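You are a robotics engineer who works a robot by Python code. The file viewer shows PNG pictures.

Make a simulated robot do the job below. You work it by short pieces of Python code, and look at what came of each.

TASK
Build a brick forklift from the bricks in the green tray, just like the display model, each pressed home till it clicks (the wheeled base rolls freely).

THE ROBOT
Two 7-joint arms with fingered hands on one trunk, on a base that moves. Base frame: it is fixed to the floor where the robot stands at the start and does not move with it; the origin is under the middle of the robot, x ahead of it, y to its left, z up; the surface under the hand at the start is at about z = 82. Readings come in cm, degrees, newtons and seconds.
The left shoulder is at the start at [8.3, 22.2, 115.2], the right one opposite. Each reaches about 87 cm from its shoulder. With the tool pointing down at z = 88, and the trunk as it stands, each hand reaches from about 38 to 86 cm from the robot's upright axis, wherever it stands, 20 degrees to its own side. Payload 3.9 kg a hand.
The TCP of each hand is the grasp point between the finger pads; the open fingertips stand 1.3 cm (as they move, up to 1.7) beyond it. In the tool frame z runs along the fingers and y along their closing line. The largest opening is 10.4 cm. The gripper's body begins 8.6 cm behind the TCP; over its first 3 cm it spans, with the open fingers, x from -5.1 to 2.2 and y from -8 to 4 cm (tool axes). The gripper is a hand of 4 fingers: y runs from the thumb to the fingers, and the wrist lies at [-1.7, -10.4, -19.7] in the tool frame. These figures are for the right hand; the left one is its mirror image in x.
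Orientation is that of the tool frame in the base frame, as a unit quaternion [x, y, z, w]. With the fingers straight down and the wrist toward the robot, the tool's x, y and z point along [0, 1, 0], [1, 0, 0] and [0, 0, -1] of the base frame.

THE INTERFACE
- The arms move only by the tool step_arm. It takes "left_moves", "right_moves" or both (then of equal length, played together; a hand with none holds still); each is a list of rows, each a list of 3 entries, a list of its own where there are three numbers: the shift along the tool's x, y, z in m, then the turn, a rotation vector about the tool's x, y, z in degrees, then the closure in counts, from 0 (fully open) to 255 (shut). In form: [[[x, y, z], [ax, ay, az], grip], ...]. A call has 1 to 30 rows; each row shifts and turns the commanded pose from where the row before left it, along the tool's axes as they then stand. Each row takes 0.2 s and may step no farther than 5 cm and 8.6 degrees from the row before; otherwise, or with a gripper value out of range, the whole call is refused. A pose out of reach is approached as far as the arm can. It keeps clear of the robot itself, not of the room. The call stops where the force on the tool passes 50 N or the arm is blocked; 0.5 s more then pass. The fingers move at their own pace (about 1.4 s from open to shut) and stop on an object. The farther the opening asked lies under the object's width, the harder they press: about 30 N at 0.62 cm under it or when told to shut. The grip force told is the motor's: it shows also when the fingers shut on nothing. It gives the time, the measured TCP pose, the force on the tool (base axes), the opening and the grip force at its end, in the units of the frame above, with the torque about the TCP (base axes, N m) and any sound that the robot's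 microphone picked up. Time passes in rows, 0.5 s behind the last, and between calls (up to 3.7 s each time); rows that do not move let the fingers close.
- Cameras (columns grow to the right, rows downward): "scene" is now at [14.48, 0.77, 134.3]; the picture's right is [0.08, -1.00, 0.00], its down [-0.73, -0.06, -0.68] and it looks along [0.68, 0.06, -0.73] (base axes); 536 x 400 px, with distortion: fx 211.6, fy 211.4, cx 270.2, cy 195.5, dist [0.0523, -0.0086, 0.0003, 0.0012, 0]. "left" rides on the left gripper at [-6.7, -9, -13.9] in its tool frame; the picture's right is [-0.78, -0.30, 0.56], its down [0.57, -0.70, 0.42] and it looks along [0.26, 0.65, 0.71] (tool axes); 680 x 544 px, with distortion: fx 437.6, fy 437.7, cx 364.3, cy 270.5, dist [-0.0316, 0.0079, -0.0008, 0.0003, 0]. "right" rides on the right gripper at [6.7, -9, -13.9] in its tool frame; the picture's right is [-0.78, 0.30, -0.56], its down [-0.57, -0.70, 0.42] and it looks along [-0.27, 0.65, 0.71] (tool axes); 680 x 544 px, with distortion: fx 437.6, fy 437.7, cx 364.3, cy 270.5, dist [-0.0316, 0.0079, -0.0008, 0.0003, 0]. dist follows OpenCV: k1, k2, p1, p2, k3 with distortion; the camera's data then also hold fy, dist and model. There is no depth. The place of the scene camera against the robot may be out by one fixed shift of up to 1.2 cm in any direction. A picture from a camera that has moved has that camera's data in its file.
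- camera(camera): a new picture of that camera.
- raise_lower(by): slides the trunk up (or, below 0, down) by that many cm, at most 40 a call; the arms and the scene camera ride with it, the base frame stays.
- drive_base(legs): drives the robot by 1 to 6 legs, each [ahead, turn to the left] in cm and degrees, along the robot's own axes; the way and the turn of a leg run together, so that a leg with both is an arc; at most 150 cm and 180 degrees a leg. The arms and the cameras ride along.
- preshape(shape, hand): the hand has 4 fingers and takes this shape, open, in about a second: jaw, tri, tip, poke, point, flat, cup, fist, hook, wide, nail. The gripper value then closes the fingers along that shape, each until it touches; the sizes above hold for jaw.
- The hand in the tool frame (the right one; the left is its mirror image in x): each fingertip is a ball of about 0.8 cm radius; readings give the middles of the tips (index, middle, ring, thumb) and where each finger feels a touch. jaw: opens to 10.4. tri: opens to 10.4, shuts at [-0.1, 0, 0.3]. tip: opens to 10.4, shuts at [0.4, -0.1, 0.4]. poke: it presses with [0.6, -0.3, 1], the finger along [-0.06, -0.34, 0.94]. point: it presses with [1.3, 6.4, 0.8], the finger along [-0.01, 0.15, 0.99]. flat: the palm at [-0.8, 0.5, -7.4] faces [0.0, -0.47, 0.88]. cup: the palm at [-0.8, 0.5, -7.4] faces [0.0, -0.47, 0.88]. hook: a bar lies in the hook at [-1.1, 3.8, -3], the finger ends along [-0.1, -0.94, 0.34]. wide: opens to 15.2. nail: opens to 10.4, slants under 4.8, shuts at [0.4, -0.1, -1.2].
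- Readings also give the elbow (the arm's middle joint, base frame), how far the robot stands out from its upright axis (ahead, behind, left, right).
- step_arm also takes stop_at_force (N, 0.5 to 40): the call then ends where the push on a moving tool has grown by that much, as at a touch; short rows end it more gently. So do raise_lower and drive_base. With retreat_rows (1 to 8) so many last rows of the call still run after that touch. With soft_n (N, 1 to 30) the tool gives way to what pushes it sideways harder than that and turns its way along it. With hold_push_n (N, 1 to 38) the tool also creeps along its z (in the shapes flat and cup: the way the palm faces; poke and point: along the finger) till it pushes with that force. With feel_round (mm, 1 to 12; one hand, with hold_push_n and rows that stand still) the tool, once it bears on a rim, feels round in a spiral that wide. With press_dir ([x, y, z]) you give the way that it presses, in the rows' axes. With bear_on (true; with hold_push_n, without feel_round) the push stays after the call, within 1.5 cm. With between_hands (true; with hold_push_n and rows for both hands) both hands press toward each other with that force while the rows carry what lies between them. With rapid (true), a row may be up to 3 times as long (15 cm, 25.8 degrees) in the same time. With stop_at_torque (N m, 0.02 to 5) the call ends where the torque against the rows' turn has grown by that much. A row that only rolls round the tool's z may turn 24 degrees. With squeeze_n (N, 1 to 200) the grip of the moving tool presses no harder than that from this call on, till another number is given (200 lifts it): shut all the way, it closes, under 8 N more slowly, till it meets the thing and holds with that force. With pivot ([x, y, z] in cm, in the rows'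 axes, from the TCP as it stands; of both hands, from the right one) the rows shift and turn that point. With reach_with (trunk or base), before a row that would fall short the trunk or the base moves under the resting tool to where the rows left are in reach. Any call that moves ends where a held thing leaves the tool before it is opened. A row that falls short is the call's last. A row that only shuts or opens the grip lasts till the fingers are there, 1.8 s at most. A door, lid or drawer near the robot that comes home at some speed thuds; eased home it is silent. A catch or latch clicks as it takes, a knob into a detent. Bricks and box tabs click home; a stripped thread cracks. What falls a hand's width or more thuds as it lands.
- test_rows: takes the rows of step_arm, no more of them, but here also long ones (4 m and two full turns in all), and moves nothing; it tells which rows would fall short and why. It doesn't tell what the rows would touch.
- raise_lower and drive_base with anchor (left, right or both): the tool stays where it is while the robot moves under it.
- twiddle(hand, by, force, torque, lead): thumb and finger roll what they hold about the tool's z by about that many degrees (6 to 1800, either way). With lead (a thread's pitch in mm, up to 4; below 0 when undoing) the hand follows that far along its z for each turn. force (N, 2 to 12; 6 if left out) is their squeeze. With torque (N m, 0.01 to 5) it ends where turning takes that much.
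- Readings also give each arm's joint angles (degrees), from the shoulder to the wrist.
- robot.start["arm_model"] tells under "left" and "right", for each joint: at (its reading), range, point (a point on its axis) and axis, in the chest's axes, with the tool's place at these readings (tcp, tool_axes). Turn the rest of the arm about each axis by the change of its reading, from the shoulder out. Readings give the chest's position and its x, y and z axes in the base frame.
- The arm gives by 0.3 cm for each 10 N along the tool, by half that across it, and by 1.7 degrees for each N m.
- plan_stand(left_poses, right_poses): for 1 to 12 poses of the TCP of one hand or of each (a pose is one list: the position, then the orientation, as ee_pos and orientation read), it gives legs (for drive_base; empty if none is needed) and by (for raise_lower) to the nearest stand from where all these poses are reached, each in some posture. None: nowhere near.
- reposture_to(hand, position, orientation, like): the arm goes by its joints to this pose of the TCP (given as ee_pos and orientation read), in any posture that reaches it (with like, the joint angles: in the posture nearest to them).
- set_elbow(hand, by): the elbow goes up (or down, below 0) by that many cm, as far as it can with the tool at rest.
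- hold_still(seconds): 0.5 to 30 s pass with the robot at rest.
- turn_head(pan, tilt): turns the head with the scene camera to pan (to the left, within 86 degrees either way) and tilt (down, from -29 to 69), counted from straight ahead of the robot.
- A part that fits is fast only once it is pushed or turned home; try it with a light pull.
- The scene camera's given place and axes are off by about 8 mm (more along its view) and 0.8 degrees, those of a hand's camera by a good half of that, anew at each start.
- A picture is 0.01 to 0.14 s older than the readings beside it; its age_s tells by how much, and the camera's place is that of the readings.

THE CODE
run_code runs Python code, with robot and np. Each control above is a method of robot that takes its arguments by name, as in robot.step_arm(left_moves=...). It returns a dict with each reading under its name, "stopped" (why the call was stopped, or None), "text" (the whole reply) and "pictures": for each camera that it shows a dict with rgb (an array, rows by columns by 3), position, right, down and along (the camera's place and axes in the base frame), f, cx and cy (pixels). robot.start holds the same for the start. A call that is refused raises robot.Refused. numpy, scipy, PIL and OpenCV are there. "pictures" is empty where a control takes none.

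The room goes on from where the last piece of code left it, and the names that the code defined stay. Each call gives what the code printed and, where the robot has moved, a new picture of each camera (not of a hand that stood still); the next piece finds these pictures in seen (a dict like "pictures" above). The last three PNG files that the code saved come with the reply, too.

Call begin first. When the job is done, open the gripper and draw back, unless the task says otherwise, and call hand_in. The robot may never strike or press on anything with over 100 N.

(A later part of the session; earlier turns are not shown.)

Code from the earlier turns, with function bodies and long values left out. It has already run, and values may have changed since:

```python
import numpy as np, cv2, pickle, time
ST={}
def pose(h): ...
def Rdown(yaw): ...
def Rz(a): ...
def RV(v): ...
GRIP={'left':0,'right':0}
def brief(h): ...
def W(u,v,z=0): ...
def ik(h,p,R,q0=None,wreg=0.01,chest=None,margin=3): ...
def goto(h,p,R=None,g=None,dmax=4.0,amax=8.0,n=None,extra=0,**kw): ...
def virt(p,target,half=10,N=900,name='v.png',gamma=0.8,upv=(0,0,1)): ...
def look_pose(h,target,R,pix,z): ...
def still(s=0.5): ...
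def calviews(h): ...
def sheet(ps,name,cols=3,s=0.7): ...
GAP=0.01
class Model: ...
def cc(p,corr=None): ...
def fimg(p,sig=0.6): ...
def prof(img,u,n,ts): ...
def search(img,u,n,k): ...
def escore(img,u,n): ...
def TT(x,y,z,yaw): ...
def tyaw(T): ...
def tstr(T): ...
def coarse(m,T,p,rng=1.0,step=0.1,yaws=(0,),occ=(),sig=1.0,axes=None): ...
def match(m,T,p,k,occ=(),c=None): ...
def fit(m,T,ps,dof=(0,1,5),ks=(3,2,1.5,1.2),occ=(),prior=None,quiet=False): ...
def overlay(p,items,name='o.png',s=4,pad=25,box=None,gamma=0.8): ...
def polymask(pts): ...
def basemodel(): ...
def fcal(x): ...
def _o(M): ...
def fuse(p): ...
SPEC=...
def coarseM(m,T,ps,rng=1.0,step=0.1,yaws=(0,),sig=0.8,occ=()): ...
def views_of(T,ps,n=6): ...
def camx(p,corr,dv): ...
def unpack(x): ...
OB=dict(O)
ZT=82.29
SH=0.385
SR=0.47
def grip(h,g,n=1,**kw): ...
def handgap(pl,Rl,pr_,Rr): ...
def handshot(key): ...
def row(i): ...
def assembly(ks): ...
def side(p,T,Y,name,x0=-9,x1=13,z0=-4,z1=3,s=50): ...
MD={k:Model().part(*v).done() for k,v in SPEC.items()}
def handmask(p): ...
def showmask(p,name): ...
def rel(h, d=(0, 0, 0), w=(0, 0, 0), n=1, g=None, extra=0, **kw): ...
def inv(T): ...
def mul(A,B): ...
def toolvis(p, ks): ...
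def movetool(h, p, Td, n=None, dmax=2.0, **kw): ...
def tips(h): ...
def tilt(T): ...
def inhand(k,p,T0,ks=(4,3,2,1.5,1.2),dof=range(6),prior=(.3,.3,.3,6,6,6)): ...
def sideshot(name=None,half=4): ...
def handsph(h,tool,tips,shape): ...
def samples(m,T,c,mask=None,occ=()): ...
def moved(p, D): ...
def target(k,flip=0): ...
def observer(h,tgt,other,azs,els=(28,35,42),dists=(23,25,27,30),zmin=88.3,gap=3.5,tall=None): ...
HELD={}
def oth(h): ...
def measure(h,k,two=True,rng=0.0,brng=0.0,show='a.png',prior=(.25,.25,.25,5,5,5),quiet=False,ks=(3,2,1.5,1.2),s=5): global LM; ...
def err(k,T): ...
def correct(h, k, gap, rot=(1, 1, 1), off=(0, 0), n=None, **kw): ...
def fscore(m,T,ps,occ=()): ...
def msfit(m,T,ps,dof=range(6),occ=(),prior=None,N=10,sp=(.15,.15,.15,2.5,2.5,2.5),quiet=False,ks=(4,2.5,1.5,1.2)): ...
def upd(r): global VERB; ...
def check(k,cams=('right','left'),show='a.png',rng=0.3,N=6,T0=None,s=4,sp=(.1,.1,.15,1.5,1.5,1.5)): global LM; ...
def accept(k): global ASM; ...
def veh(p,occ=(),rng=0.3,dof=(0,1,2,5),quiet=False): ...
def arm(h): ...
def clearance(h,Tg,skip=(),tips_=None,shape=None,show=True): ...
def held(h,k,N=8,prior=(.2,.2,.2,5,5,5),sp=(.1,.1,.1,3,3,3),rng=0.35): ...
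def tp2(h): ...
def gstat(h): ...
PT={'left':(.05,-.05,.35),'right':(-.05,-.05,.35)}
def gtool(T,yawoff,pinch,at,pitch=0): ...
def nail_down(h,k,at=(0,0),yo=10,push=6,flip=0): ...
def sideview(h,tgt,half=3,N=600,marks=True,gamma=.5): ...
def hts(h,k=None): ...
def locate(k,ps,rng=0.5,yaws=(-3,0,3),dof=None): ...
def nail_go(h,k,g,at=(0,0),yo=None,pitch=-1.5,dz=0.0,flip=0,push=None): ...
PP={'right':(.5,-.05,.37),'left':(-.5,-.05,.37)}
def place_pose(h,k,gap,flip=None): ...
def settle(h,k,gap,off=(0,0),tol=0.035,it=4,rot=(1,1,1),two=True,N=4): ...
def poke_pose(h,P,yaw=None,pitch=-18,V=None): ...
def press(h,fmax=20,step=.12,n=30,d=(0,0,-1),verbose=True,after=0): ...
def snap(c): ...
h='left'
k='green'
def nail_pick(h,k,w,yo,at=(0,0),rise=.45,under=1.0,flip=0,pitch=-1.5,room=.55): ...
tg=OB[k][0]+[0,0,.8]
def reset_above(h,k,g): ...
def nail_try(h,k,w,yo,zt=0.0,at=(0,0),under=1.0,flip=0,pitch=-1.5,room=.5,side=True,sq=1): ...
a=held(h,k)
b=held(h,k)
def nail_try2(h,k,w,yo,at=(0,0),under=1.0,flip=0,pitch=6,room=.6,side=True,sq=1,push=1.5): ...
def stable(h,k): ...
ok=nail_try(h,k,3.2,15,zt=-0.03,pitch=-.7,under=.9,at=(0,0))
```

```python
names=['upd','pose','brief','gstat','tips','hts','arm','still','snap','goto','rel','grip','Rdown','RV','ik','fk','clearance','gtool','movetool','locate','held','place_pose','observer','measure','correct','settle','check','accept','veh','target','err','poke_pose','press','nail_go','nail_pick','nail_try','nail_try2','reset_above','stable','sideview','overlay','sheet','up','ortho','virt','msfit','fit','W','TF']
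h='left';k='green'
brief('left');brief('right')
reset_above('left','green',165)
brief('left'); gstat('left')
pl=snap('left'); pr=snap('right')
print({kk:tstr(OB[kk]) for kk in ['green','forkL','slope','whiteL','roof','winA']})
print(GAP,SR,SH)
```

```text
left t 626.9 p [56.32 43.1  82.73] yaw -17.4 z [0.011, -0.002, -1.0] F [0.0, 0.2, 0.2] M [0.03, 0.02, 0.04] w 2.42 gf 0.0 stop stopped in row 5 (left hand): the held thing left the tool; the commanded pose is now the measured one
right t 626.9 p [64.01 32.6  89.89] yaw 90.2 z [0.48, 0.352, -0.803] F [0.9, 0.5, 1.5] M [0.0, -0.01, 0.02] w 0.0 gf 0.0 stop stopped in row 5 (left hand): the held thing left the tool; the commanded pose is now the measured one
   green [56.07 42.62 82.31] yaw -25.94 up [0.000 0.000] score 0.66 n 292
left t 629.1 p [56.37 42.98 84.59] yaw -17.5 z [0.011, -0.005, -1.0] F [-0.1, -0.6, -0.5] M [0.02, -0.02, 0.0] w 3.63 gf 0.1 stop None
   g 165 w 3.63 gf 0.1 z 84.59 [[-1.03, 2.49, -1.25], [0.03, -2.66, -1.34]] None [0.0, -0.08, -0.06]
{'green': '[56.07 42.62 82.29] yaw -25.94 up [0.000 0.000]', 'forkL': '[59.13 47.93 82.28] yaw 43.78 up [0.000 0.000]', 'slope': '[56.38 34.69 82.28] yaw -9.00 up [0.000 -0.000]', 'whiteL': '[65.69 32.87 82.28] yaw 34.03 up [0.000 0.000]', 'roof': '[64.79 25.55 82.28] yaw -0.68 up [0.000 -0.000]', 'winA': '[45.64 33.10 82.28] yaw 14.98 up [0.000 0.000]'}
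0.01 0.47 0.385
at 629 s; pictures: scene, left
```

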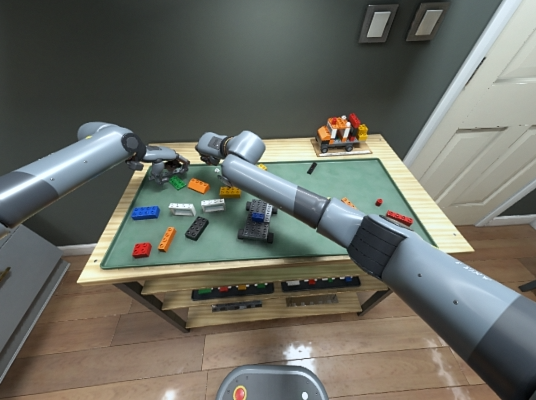

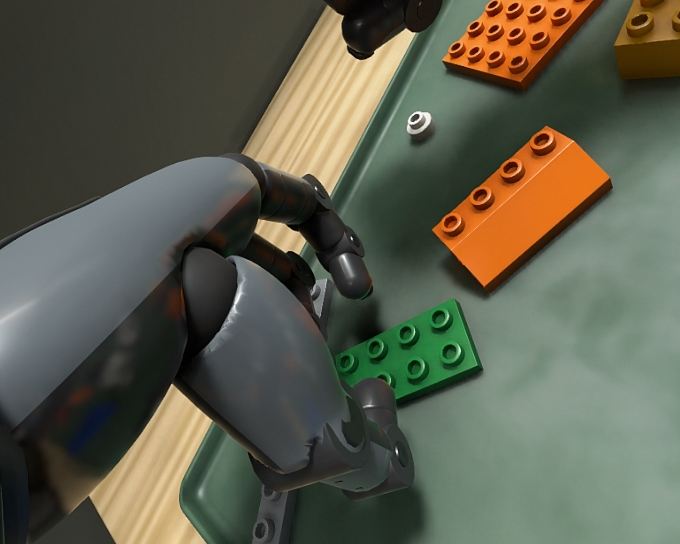

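```python
rel('left',d=(0,0,3),n=2)
upd(robot.preshape(shape='tri',hand='left')); GRIP['left']=0
grip('left',145,n=1); tips('left')
Tg=gtool(OB['green'],0,PT['left'],(0,0,0.8))
clearance('left',Tg,skip=('green',))
goto('left',Tg[0]+[0,0,1.5],Tg[1],dmax=2); still(); brief('left'); hts('left','green')
```

```text
tips [[-0.91, 2.95, 0.38], [1.11, 3.04, 0.41], [2.98, -0.72, -5.27], [0.05, -3.19, 0.33]]
   clear [(1.4, 'slope'), (1.88, 'forkL'), (5.05, 'rim')]
left t 633.9 p [56.18 42.56 84.96] yaw -26.0 z [0.0, 0.0, -1.0] F [0.2, -0.1, -0.3] M [-0.01, 0.01, 0.01] w 4.36 gf 0.1 stop None
      tip heights [2.29 2.34]
at 634 s; pictures: scene, left
```

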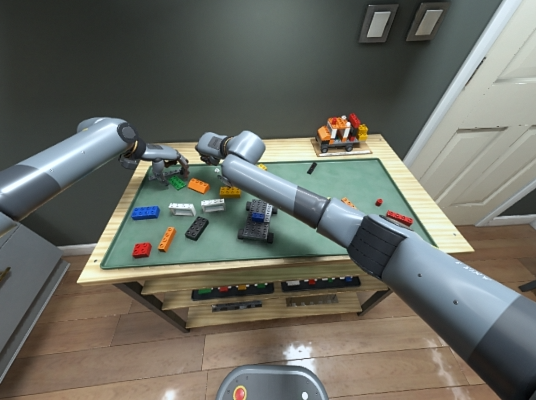

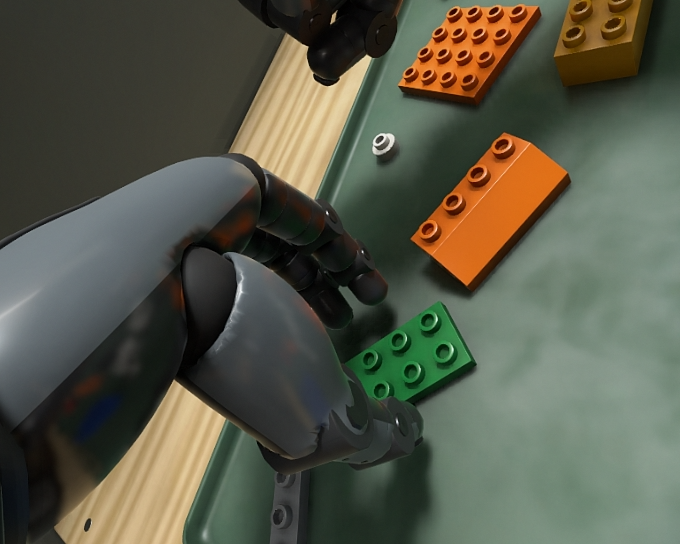

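```python
def th(h):
    p,R=pose(h); T=np.array(ST[h+'_fingertips'])@R.T+p
    return (T[:,2]-ZT).round(2)
def mf(h):
    return ST.get(h+'_mean_force',None)
print([kk for kk in ST.keys()])
rel('left',d=(0,0,-1.2),n=2); still()
for i in range(8):
    rel('left',d=(0,0,-0.15),n=1,extra=2)
    print(i,pose('left')[0][2],th('left'),ST['left_wrist_force'],ST['left_fingertips'][0],ST['left_fingertips'][3],ST.get('left_touch'))
    if abs(ST['left_wrist_force'][2])>9: break
```

```text
['stopped', 'text', 'clock', 'left_ee_pos', 'left_orientation', 'left_wrist_force', 'left_moment', 'left_gripper_width', 'left_grasp_force', 'left_shape', 'left_fingertips', 'left_joint angles', 'left_elbow', 'right_ee_pos', 'right_orientation', 'right_wrist_force', 'right_moment', 'right_gripper_width', 'right_grasp_force', 'right_shape', 'right_fingertips', 'right_joint angles', 'right_elbow', 'trunk travel left (down, up)', 'robot x, y, heading', 'stands out', 'chest position', 'chest axes', 'head pan, tilt', 'arm_model', 'last', 'taken', "right joints allow a turn about the tool's z of", 'right hand out of reach, approached as far as the arm can', 'left_mean force', 'right_mean force', "left joints allow a turn about the tool's z of", 'right_touch', 'left_touch', 'heard', 'stopped in row 3 (left hand)', 'stopped in row 3 (right hand)', 'stopped in row 5 (right hand)', 'stopped in row 5 (left hand)', 'stopped in row 2 (left hand)']
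0 83.74 [1.05 1.05 6.72 1.12] [0.1, 1.0, 7.1] [-1.02, 3.0, 0.4] [0.1, -3.05, 0.33] None
1 83.75 [1.03 1.05 6.73 1.18] [-0.3, -0.7, 8.4] [-1.01, 3.15, 0.44] [-0.03, -3.23, 0.27] None
2 83.74 [1.02 1.05 6.72 1.17] [-1.7, -1.1, 13.7] [-1.01, 3.15, 0.44] [-0.03, -3.23, 0.27] None
at 637 s; pictures: scene, left
```

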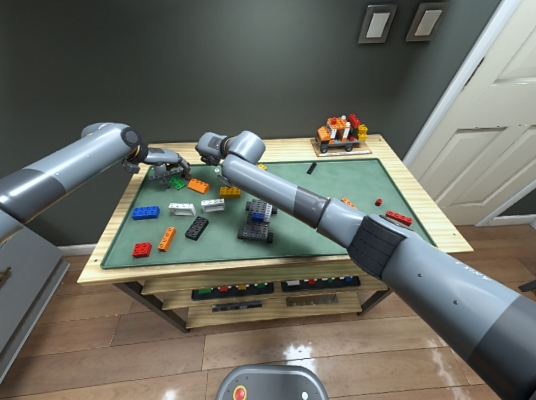

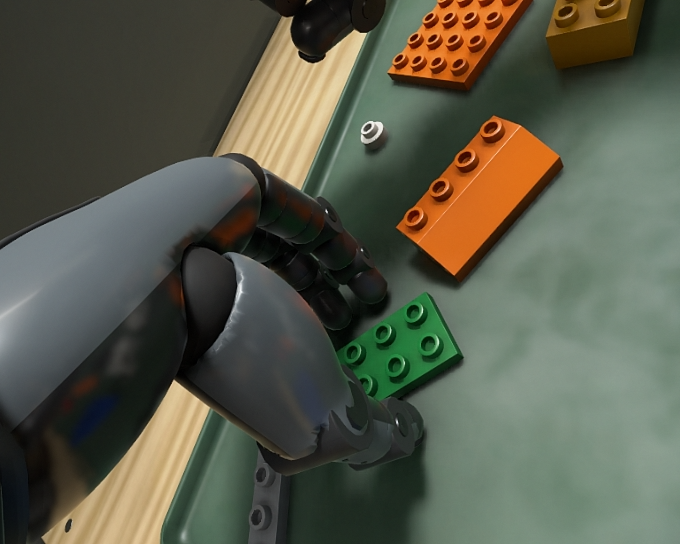

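```python
rel('left',d=(0,0,6),n=3)
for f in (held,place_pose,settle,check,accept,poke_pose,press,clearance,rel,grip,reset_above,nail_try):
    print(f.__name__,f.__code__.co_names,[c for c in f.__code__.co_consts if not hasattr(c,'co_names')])
rel('right',d=(0,0,5),n=2)
p,R=pose('right')
goto('right',p+W(-2,-10,5),R)
brief('right'); arm('right'); arm('left')
```

```text
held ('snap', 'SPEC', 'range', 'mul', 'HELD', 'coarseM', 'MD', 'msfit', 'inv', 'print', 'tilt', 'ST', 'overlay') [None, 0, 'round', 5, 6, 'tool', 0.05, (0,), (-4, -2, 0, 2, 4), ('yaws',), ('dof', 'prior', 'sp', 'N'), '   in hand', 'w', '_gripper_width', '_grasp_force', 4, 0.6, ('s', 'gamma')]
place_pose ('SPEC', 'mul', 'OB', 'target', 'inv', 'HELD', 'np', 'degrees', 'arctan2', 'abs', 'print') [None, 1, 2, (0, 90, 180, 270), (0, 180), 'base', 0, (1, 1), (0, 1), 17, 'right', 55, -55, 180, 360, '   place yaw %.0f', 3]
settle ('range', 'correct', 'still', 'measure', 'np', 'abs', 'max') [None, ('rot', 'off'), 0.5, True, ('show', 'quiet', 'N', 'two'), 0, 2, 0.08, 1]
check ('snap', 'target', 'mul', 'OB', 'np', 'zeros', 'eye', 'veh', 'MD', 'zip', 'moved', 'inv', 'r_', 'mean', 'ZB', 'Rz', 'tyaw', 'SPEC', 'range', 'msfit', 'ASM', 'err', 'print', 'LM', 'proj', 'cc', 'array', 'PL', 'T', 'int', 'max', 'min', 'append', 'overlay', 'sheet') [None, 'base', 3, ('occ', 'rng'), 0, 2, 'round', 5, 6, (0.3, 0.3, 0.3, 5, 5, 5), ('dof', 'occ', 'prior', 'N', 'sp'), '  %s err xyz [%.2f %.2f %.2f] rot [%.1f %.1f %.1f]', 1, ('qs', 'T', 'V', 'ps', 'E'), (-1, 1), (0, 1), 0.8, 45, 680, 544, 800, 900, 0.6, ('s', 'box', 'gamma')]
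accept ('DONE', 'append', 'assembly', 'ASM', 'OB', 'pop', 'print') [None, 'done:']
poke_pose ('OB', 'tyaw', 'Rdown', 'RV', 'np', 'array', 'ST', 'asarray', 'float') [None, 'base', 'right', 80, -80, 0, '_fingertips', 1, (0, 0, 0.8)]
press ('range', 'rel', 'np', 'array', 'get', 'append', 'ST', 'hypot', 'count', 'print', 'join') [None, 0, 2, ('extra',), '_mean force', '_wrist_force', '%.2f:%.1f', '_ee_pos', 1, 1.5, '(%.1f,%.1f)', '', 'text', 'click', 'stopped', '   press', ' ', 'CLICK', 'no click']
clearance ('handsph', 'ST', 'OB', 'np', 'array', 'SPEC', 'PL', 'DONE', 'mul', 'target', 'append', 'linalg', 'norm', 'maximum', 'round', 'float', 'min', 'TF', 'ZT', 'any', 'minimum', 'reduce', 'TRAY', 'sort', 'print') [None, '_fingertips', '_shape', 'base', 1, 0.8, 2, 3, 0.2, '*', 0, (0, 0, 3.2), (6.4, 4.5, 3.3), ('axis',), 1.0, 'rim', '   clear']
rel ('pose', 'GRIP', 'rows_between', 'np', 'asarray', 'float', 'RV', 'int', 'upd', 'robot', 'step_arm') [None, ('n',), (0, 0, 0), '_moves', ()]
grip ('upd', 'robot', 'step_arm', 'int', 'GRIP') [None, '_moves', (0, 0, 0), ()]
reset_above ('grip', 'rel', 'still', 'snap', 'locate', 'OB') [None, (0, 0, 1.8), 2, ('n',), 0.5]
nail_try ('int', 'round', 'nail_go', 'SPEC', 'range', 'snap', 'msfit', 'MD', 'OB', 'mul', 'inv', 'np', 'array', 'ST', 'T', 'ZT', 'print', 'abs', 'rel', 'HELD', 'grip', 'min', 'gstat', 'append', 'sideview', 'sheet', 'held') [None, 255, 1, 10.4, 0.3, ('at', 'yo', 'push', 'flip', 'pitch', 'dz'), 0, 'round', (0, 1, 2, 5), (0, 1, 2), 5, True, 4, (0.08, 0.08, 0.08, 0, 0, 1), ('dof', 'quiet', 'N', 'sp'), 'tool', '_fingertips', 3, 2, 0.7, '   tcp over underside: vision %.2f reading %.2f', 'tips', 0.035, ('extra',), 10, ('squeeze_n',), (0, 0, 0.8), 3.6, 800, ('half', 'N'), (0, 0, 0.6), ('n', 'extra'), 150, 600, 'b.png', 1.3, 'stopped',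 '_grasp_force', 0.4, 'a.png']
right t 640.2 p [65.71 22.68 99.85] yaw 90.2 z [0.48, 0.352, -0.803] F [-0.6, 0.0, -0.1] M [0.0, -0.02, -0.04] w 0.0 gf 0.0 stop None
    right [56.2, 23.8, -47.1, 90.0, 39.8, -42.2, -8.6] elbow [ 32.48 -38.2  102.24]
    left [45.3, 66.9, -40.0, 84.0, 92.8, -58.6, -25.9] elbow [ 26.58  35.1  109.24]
at 640 s; pictures: scene, right, left
```

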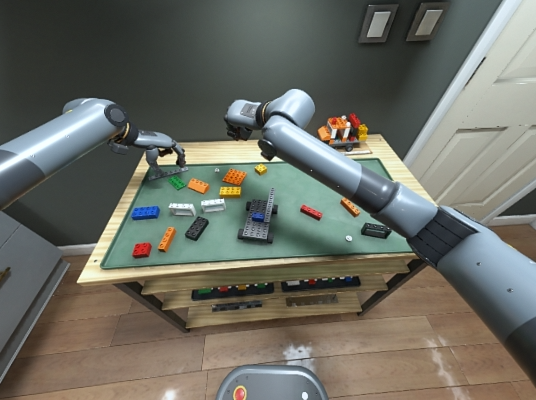

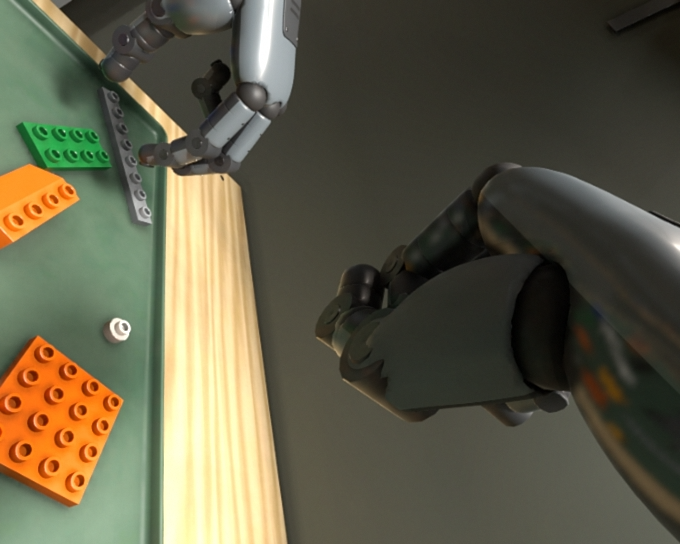

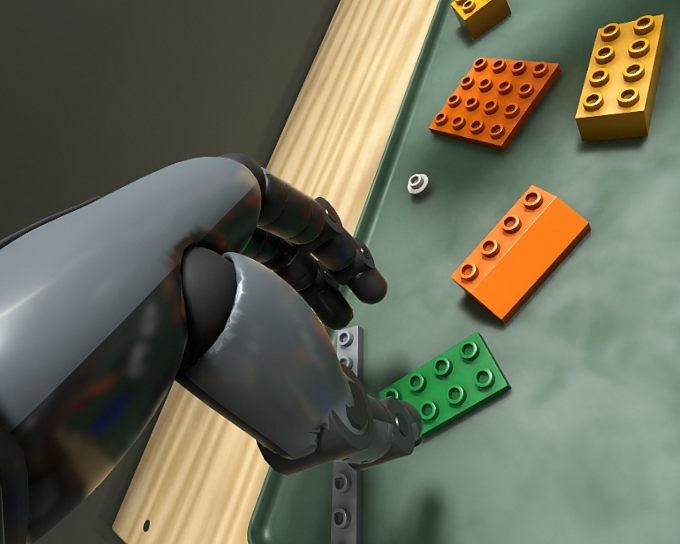

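```python
def shape(h,s):
    upd(robot.preshape(shape=s,hand=h)); GRIP[h]=0
def hyaw(h):
    R=pose(h)[1]; return np.degrees(np.arctan2(R[1,1],R[0,1]))
def endtool(h,k,flip=0,zb=1.35,at=(0,0),roll=0):
    T=gtool(OB[k],(90 if not flip else -90)+(-7.5 if h=='right' else 7.5),PP[h],(at[0],at[1],zb))
    return T
def above(h,k,Tg,g,sh,dz=3.2,zs=None):
    p,R=pose(h); zs=zs or max(p[2],93)
    if p[2]<zs-0.5: rel(h,d=(0,0,zs-p[2]),n=int(np.ceil((zs-p[2])/3)))
    goto(h,np.r_[Tg[0][:2],zs],Tg[1])
    if ST[h+'_shape']!=sh: shape(h,sh)
    grip(h,g)
    goto(h,Tg[0]+[0,0,dz],Tg[1],dmax=3); still(0.5)
    pic=snap(h); OB[k]=locate(k,[pic]); overlay(pic,[(MD[k],OB[k])],'a.png',s=4,gamma=.6)
    brief(h); return pic
h='right';k='orangeR'
Tg=endtool(h,k); print(Tg[0],ik(h,*Tg))
pic=above(h,k,Tg,65,'tip',zs=97)
clearance(h,endtool(h,k),skip=(k,))
```

```text
[ 63.35 -13.62  84.01] (array([ 13.3 ,  47.42, -21.21, 117.54,  39.87, -69.28,  18.43]), np.float64(0.02417634066050268))
   orangeR [62.99 -13.29 82.31] yaw -43.85 up [0.000 0.000] score 0.70 n 250
right t 647.2 p [ 63.37 -13.6   87.28] yaw 38.9 z [-0.002, 0.001, -1.0] F [-0.1, -0.3, 0.5] M [-0.03, -0.02, -0.01] w 7.91 gf 0.1 stop None
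   clear [(1.18, 'winK'), (5.18, 'redround'), (5.73, 'whiteR')]
at 647 s; pictures: scene, right, a.png
```

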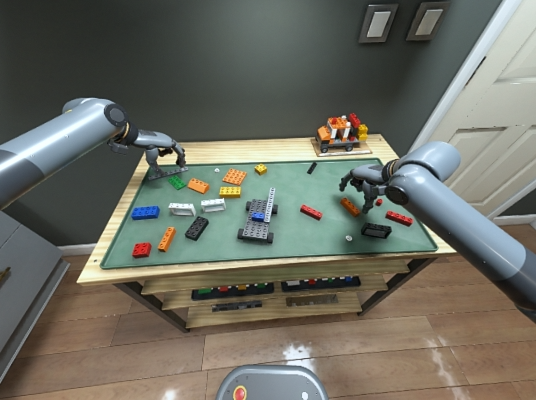

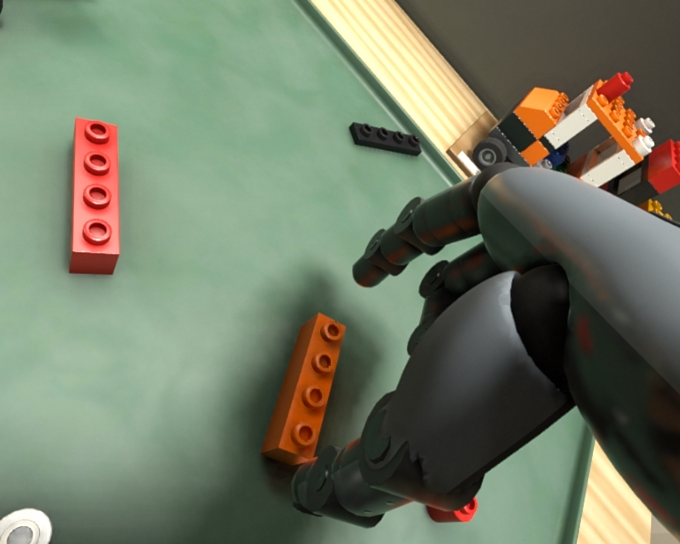

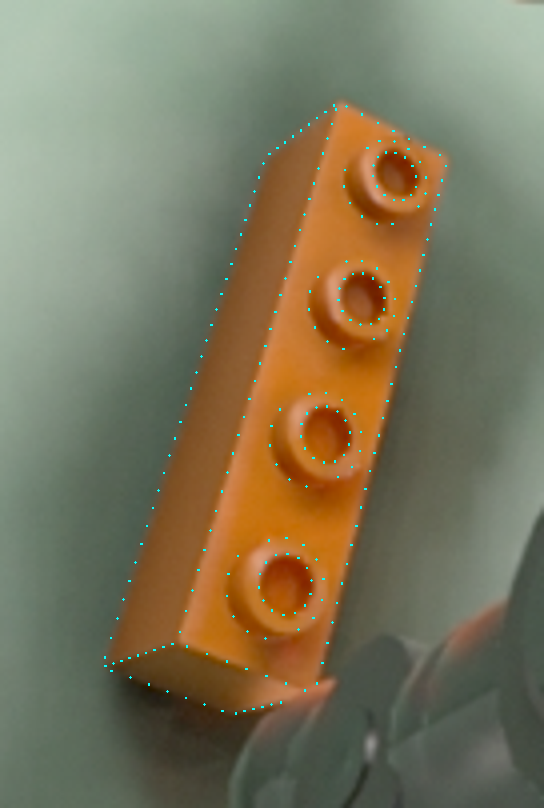

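```python
def take(h,k,Tg,pic,g,sq=4,lift=4.0):
    movetool(h,pic,Tg,dmax=1.2,stop_at_force=6); 
    if ST['stopped']: print('STOP',ST['stopped']); brief(h); return False
    still(0.5); print('   heights',th(h))
    HELD[h]=mul(inv(pose(h)),OB[k])
    grip(h,g,squeeze_n=sq); grip(h,g,n=3); gstat(h)
    rel(h,d=(0,0,0.8),n=2); rel(h,d=(0,0,lift-0.8),n=3); still(0.5); gstat(h)
    held(h,k); return True
take(h,k,endtool(h,k),pic,125)
```

```text
heights [1.1  6.14 7.06 1.42]
   g 125 w 5.69 gf 4.6 z 84.12 [[1.04, 3.39, 0.56], [-0.06, -3.63, 0.28]] None [-0.66, 1.0, 2.87]
   g 125 w 5.36 gf 3.1 z 87.95 [[1.05, 3.34, 0.55], [-0.11, -3.62, 0.32]] [[0.9, 3.13, 0.53], None, None, [-0.01, -3.19, 0.31]] [-0.24, 0.06, -0.19]
  msfit [63.12 -13.21 86.23] yaw -43.01 up [-0.007 0.015] score 0.60 n 214
   in hand [ 0.46 -0.01  1.77] tilt -0.4 0.9 w 5.36 3.1
at 654 s; pictures: scene, right
```

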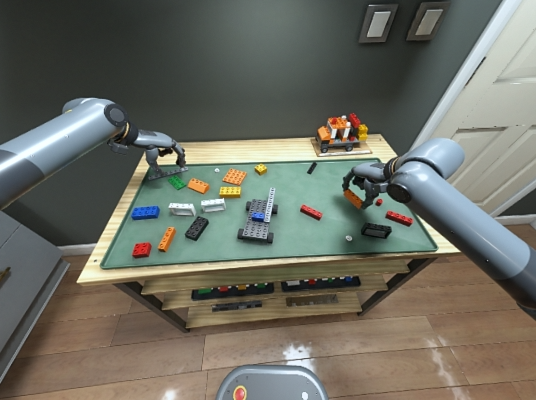

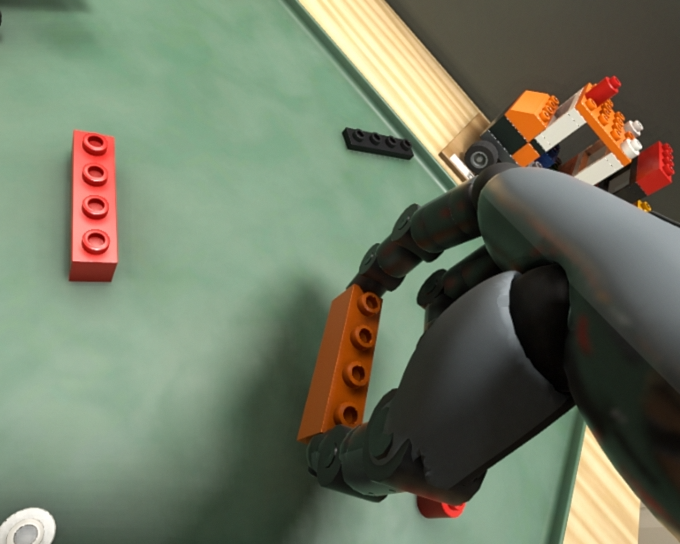

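```python
def carry(h,k,gap,flip=None,zs=None,dmax=2.5,amax=6):
    Tg=place_pose(h,k,gap,flip) ; p,R=pose(h); zs=zs or max(Tg[0][2]+1.0,p[2])
    if p[2]<zs-0.3: rel(h,d=(0,0,zs-p[2]),n=int(np.ceil((zs-p[2])/2)))
    goto(h,np.r_[Tg[0][:2],zs],Tg[1],dmax=dmax,amax=amax); goto(h,Tg[0],Tg[1],dmax=1.0); still(0.5); gstat(h); return Tg
Tg=carry(h,k,3.2,zs=92)
tg=mul(OB['base'],target(k))[0]+[0,0,1.0]
shape('left','poke')
ob=observer('left',tg,place_pose(h,k,0.3),azs=(-60,-50,-70,-80))
brief('left')
```

```text
place yaw 91 [47.36 10.42 90.46]
Traceback (most recent call last):
  File "code92", line 6, in <module>
    Tg=carry(h,k,3.2,zs=92)
  File "code92", line 5, in carry
    goto(h,np.r_[Tg[0][:2],zs],Tg[1],dmax=dmax,amax=amax); goto(h,Tg[0],Tg[1],dmax=1.0); still(0.5); gstat(h); return Tg
           ~~~~~^^^^^^^^^^^^^^
ValueError: setting an array element with a sequence. The requested array has an inhomogeneous shape after 2 dimensions. The detected shape was (2, 3) + inhomogeneous part.
at 655 s; pictures: scene, right
```

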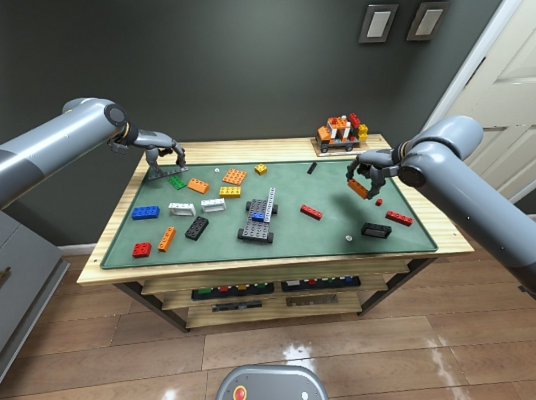

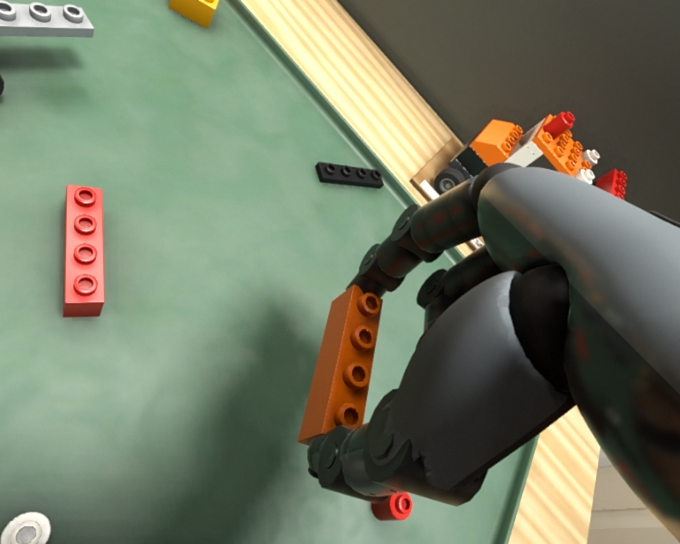

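```python
r_=place_pose(h,k,3.2); print(type(r_),len(r_),r_[1])
def ppose(h,k,gap,flip=None): return place_pose(h,k,gap,flip)[0]
def carry(h,k,gap,flip=None,zs=None,dmax=2.5,amax=6):
    Tg=ppose(h,k,gap,flip) ; p,R=pose(h); zs=zs or max(Tg[0][2]+1.0,p[2])
    if p[2]<zs-0.3: rel(h,d=(0,0,zs-p[2]),n=int(np.ceil((zs-p[2])/2)))
    goto(h,np.r_[Tg[0][:2],zs],Tg[1],dmax=dmax,amax=amax); goto(h,Tg[0],Tg[1],dmax=1.0); still(0.5); gstat(h); return Tg
Tg=carry(h,k,3.2,zs=92)
tg=mul(OB['base'],target(k))[0]+[0,0,1.0]
shape('left','poke')
ob=observer('left',tg,ppose(h,k,0.3),azs=(-60,-50,-70,-80))
brief('left')
```

```text
place yaw 91 [47.36 10.42 90.46]
<class 'tuple'> 2 (array([46.87, 10.41, 85.5 ]), array([[ 0.99, -0.17,  0.  ],
       [ 0.17,  0.99,  0.  ],
       [ 0.  ,  0.  ,  1.  ]]))
   place yaw 91 [47.36 10.42 90.46]
   g 125 w 5.41 gf 4.5 z 90.54 [[1.02, 3.29, 0.3], [-0.11, -3.62, 0.32]] [[0.92, 3.09, 0.41], None, None, [-0.01, -3.15, 0.26]] [0.11, -0.14, -0.36]
   place yaw 91 [47.36 10.42 87.56]
observer (30, 28, -50, (450, 140), 60) [45.59  9.46 92.17] [-57. 107.  27. 141.  20. -11.  37.]
left t 661.1 p [56.07 42.58 89.12] yaw -26.0 z [-0.001, 0.002, -1.0] F [-0.4, -0.6, -0.6] M [-0.02, 0.02, 0.0] w 0.02 gf 0.1 stop None
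at 661 s; pictures: scene, right, left
```

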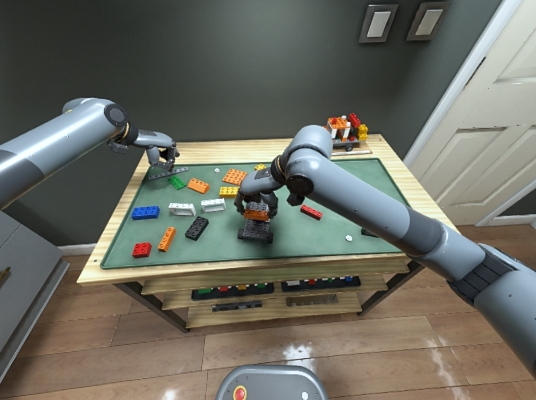

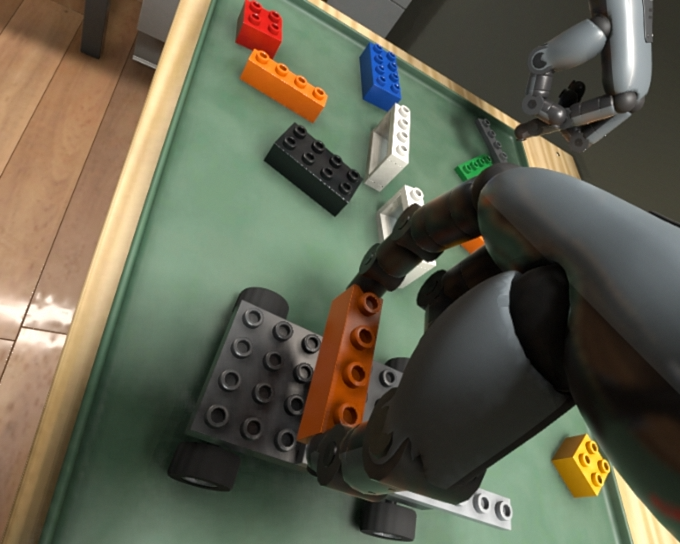

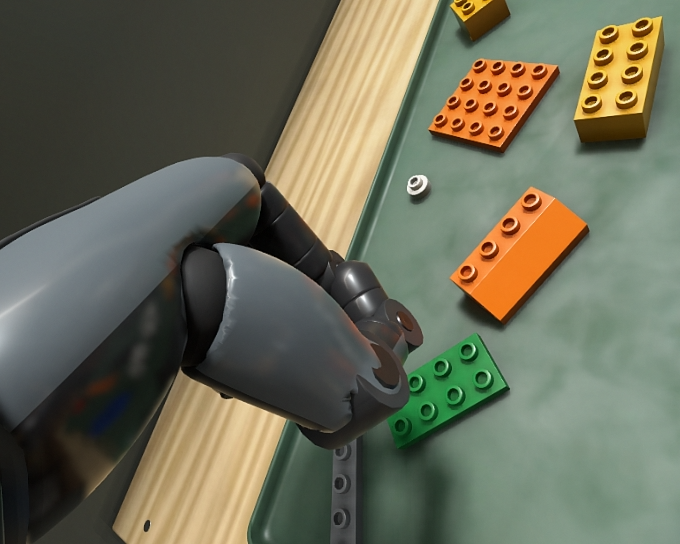

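```python
def VW(P): return OB['base'][0]+OB['base'][1]@np.asarray(P,float)
def obs_pose(o,X,z,Y=15,dyaw=0,pitch=0):
    s=1 if o=='left' else -1
    return VW((X,s*Y,z)),Rdown(tyaw(OB['base'])-s*90+dyaw)@RV([pitch,0,0])
def travel(h,Tg,zs=93,dmax=4,last=3):
    p,R=pose(h); zs=max(zs,Tg[0][2])
    if p[2]<zs-0.5: rel(h,d=(0,0,zs-p[2]),n=int(np.ceil((zs-p[2])/3)))
    goto(h,np.r_[Tg[0][:2],zs],Tg[1],dmax=dmax)
    if zs-Tg[0][2]>0.2: goto(h,Tg[0],Tg[1],dmax=last)
To=obs_pose('left',0,4.5,Y=15,dyaw=15); print(ik('left',*To))
travel('left',To); still(0.5); brief('left'); arm('left')
E=measure(h,k,rng=0.4,brng=0.3)
```

```text
(array([ 38.67,  71.96, -36.47, 112.15, 104.83, -66.86, -43.53]), np.float64(0.01345155465076923))
left t 664.9 p [46.69 25.72 89.89] yaw -65.3 z [-0.006, -0.001, -1.0] F [-0.3, 0.3, 0.0] M [0.01, -0.01, 0.03] w 0.02 gf 0.0 stop None
    left [37.7, 71.2, -35.5, 111.8, 104.3, -67.7, -43.6] elbow [ 23.62  37.07 109.38]
  veh right [49.30 10.84 85.51] yaw 9.68 up [0.000 0.000] score 0.66 n 611
  veh left [49.28 10.84 85.53] yaw 9.63 up [0.000 0.000] score 0.68 n 1083
  msfit [-2.38 0.11 3.20] yaw 0.11 up [0.008 -0.001] score 0.60 n 404
  orangeR err xyz [0.02 0.11 3.20] rot [0.1 0.4 0.1] hand [ 0.46 -0.    1.75]
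at 665 s; pictures: scene, left, a.png
```

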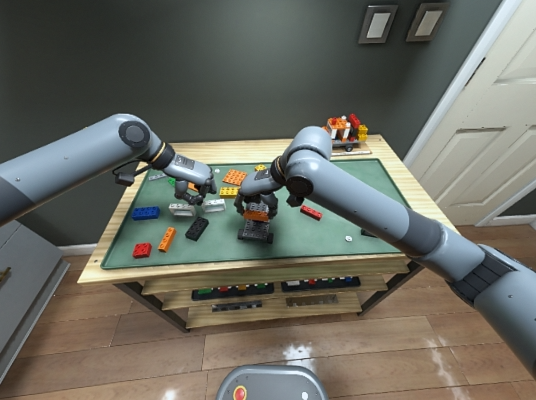

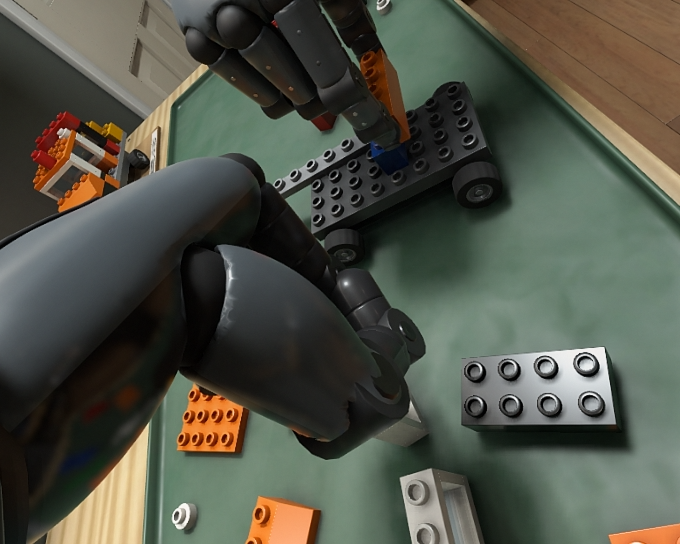

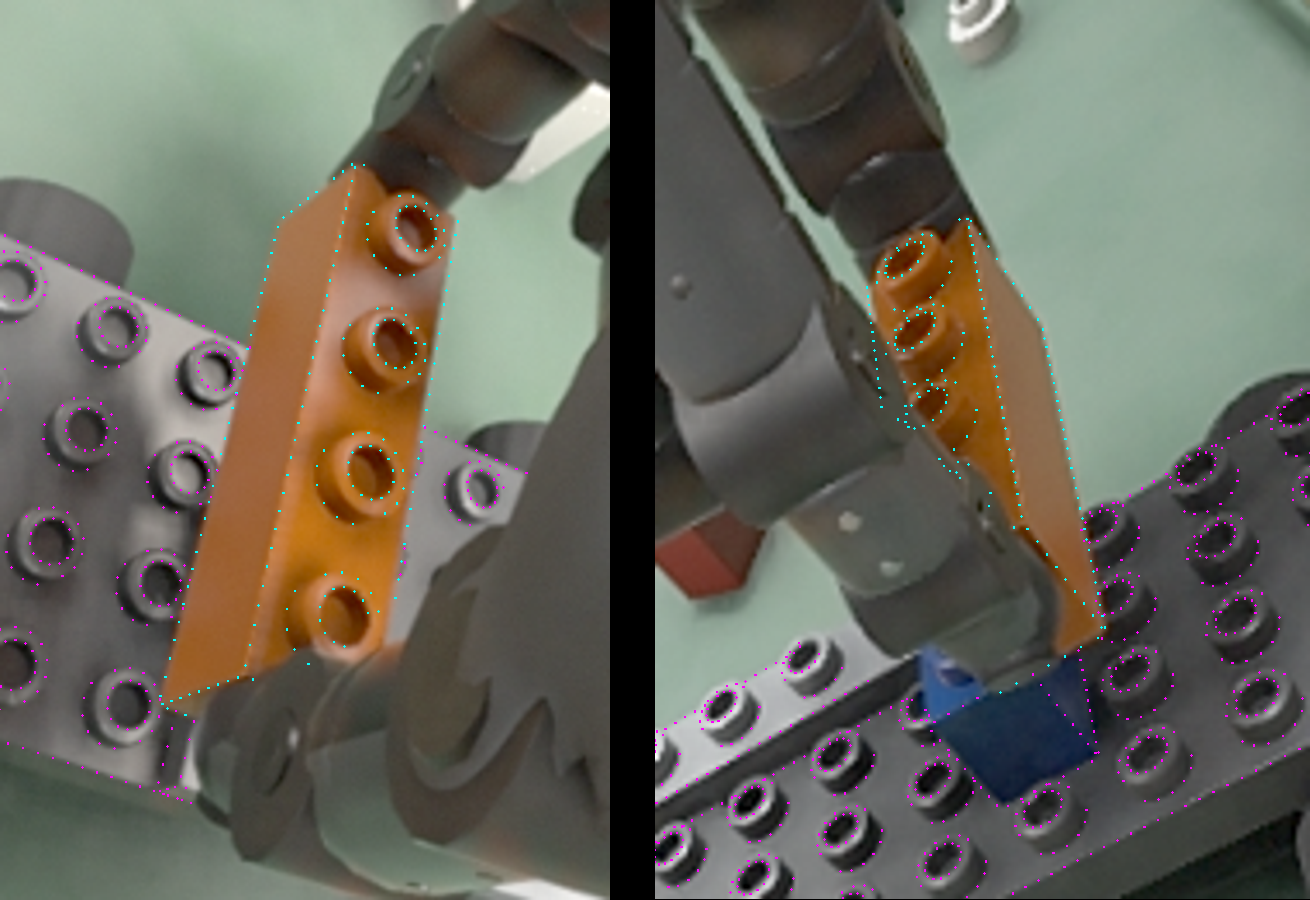

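```python
correct(h,k,1.3,off=(-0.15,0)); still(0.5); E=measure(h,k,show=None,quiet=True,N=4)
settle(h,k,0.55,off=(-0.03,0)); gstat(h)
E=measure(h,k,quiet=True,N=4)
```

```text
orangeR err xyz [-0.17 -0.04 1.31] rot [0.2 -0.0 -0.0] hand [ 0.46 -0.01  1.74]
  orangeR err xyz [-0.03 -0.05 0.60] rot [-0.4 -0.2 0.1] hand [ 0.46 -0.01  1.74]
  orangeR err xyz [-0.01 0.03 0.52] rot [0.3 -0.2 0.1] hand [ 0.46 -0.01  1.74]
   g 125 w 5.4 gf 3.7 z 87.85 [[0.97, 3.33, 0.54], [-0.11, -3.55, 0.37]] [[0.94, 3.12, 0.41], None, None, [-0.04, -3.19, 0.28]] [-0.23, -0.09, 0.17]
  orangeR err xyz [-0.01 0.03 0.52] rot [0.3 -0.2 0.1] hand [ 0.46 -0.    1.74]
at 669 s; pictures: scene, right, a.png
```

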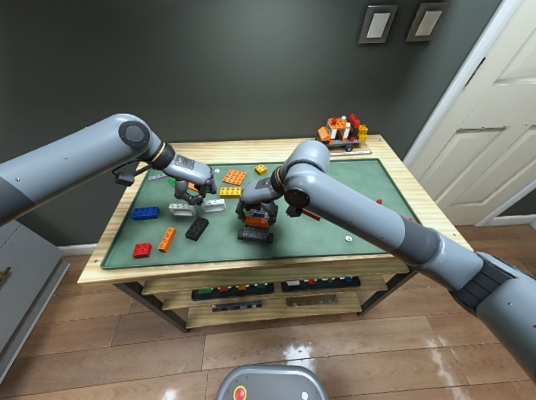

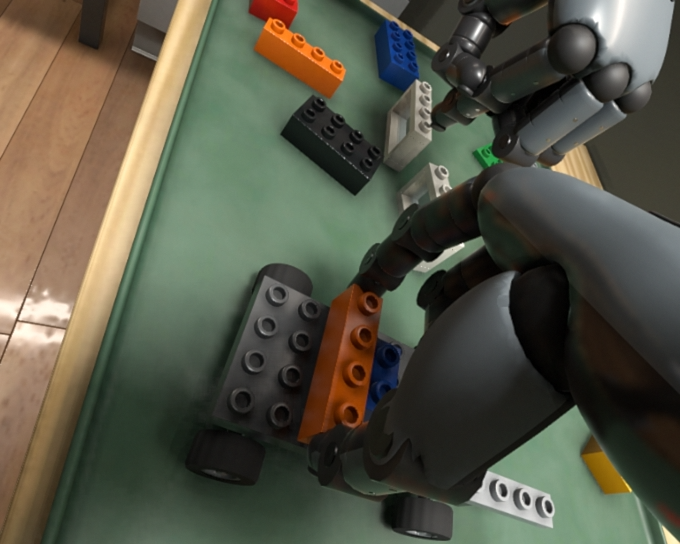

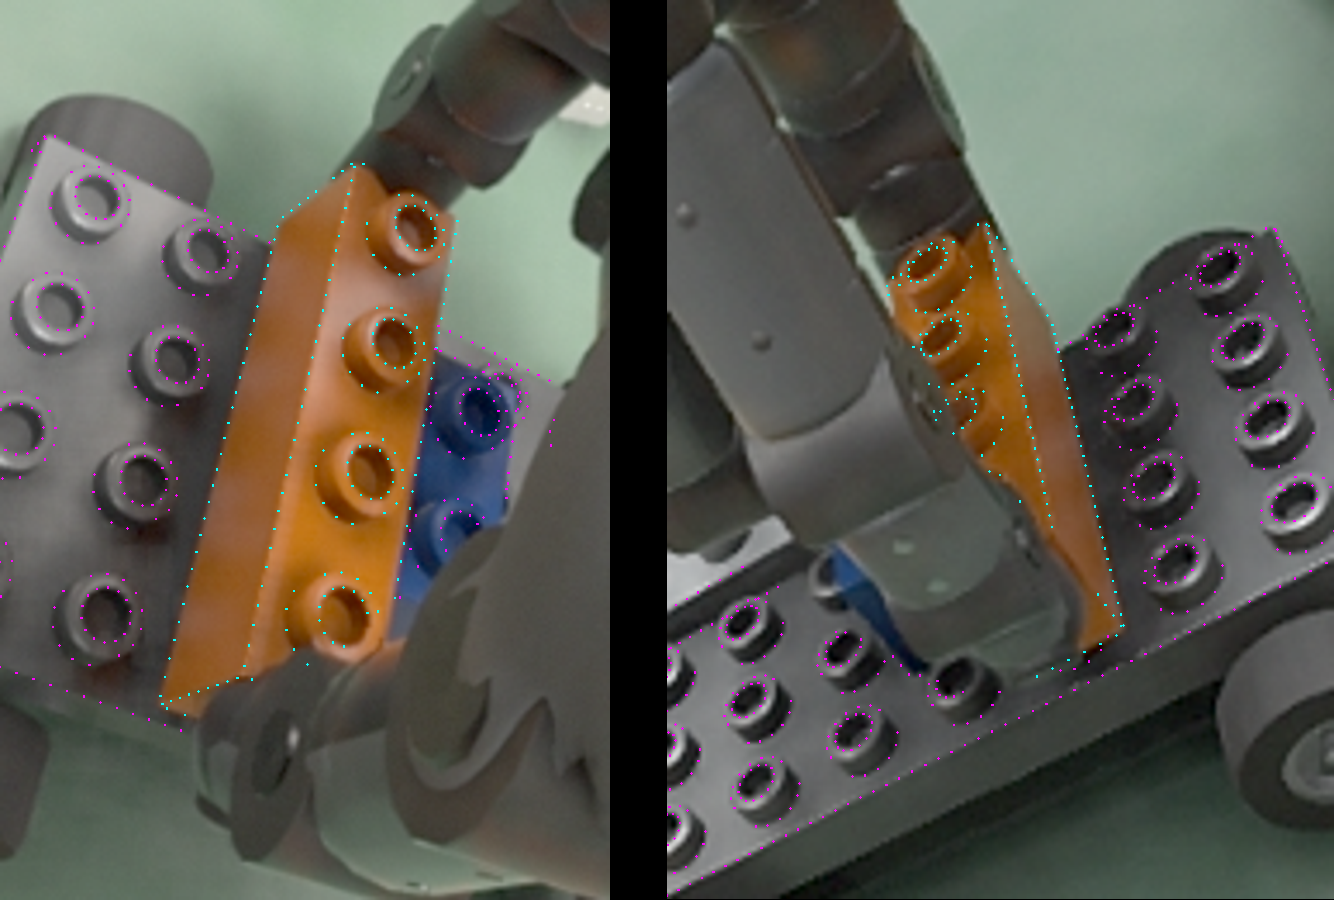

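```python
def setdown(h,k,gopen,gap=0.30,up_=4.0):
    correct(h,k,gap); still(0.5); gstat(h); E=measure(h,k,quiet=True,N=4,show=None)
    grip(h,gopen,n=2); rel(h,d=(0,0,1.0),n=2); rel(h,d=(0,0,up_-1),n=2); still(0.5)
    check(k,T0=LM['T'])
setdown(h,k,70)
```

```text
g 125 w 5.4 gf 3.8 z 87.69 [[0.97, 3.33, 0.54], [-0.11, -3.55, 0.37]] [[0.91, 3.16, 0.39], None, None, [-0.02, -3.17, 0.34]] [0.31, -0.6, 0.72]
  orangeR err xyz [0.01 0.01 0.36] rot [0.2 0.8 0.1] hand [ 0.47 -0.02  1.73]
  veh right [49.22 10.85 85.64] yaw 9.67 up [0.000 0.000] score 0.59 n 605
  veh left [49.22 10.83 85.53] yaw 9.56 up [0.000 0.000] score 0.68 n 960
  msfit [-2.40 0.00 0.36] yaw -0.01 up [0.015 0.001] score 0.71 n 490
  orangeR err xyz [0.00 0.00 0.36] rot [-0.1 0.9 -0.0]
at 674 s; pictures: scene, right, a.png
```

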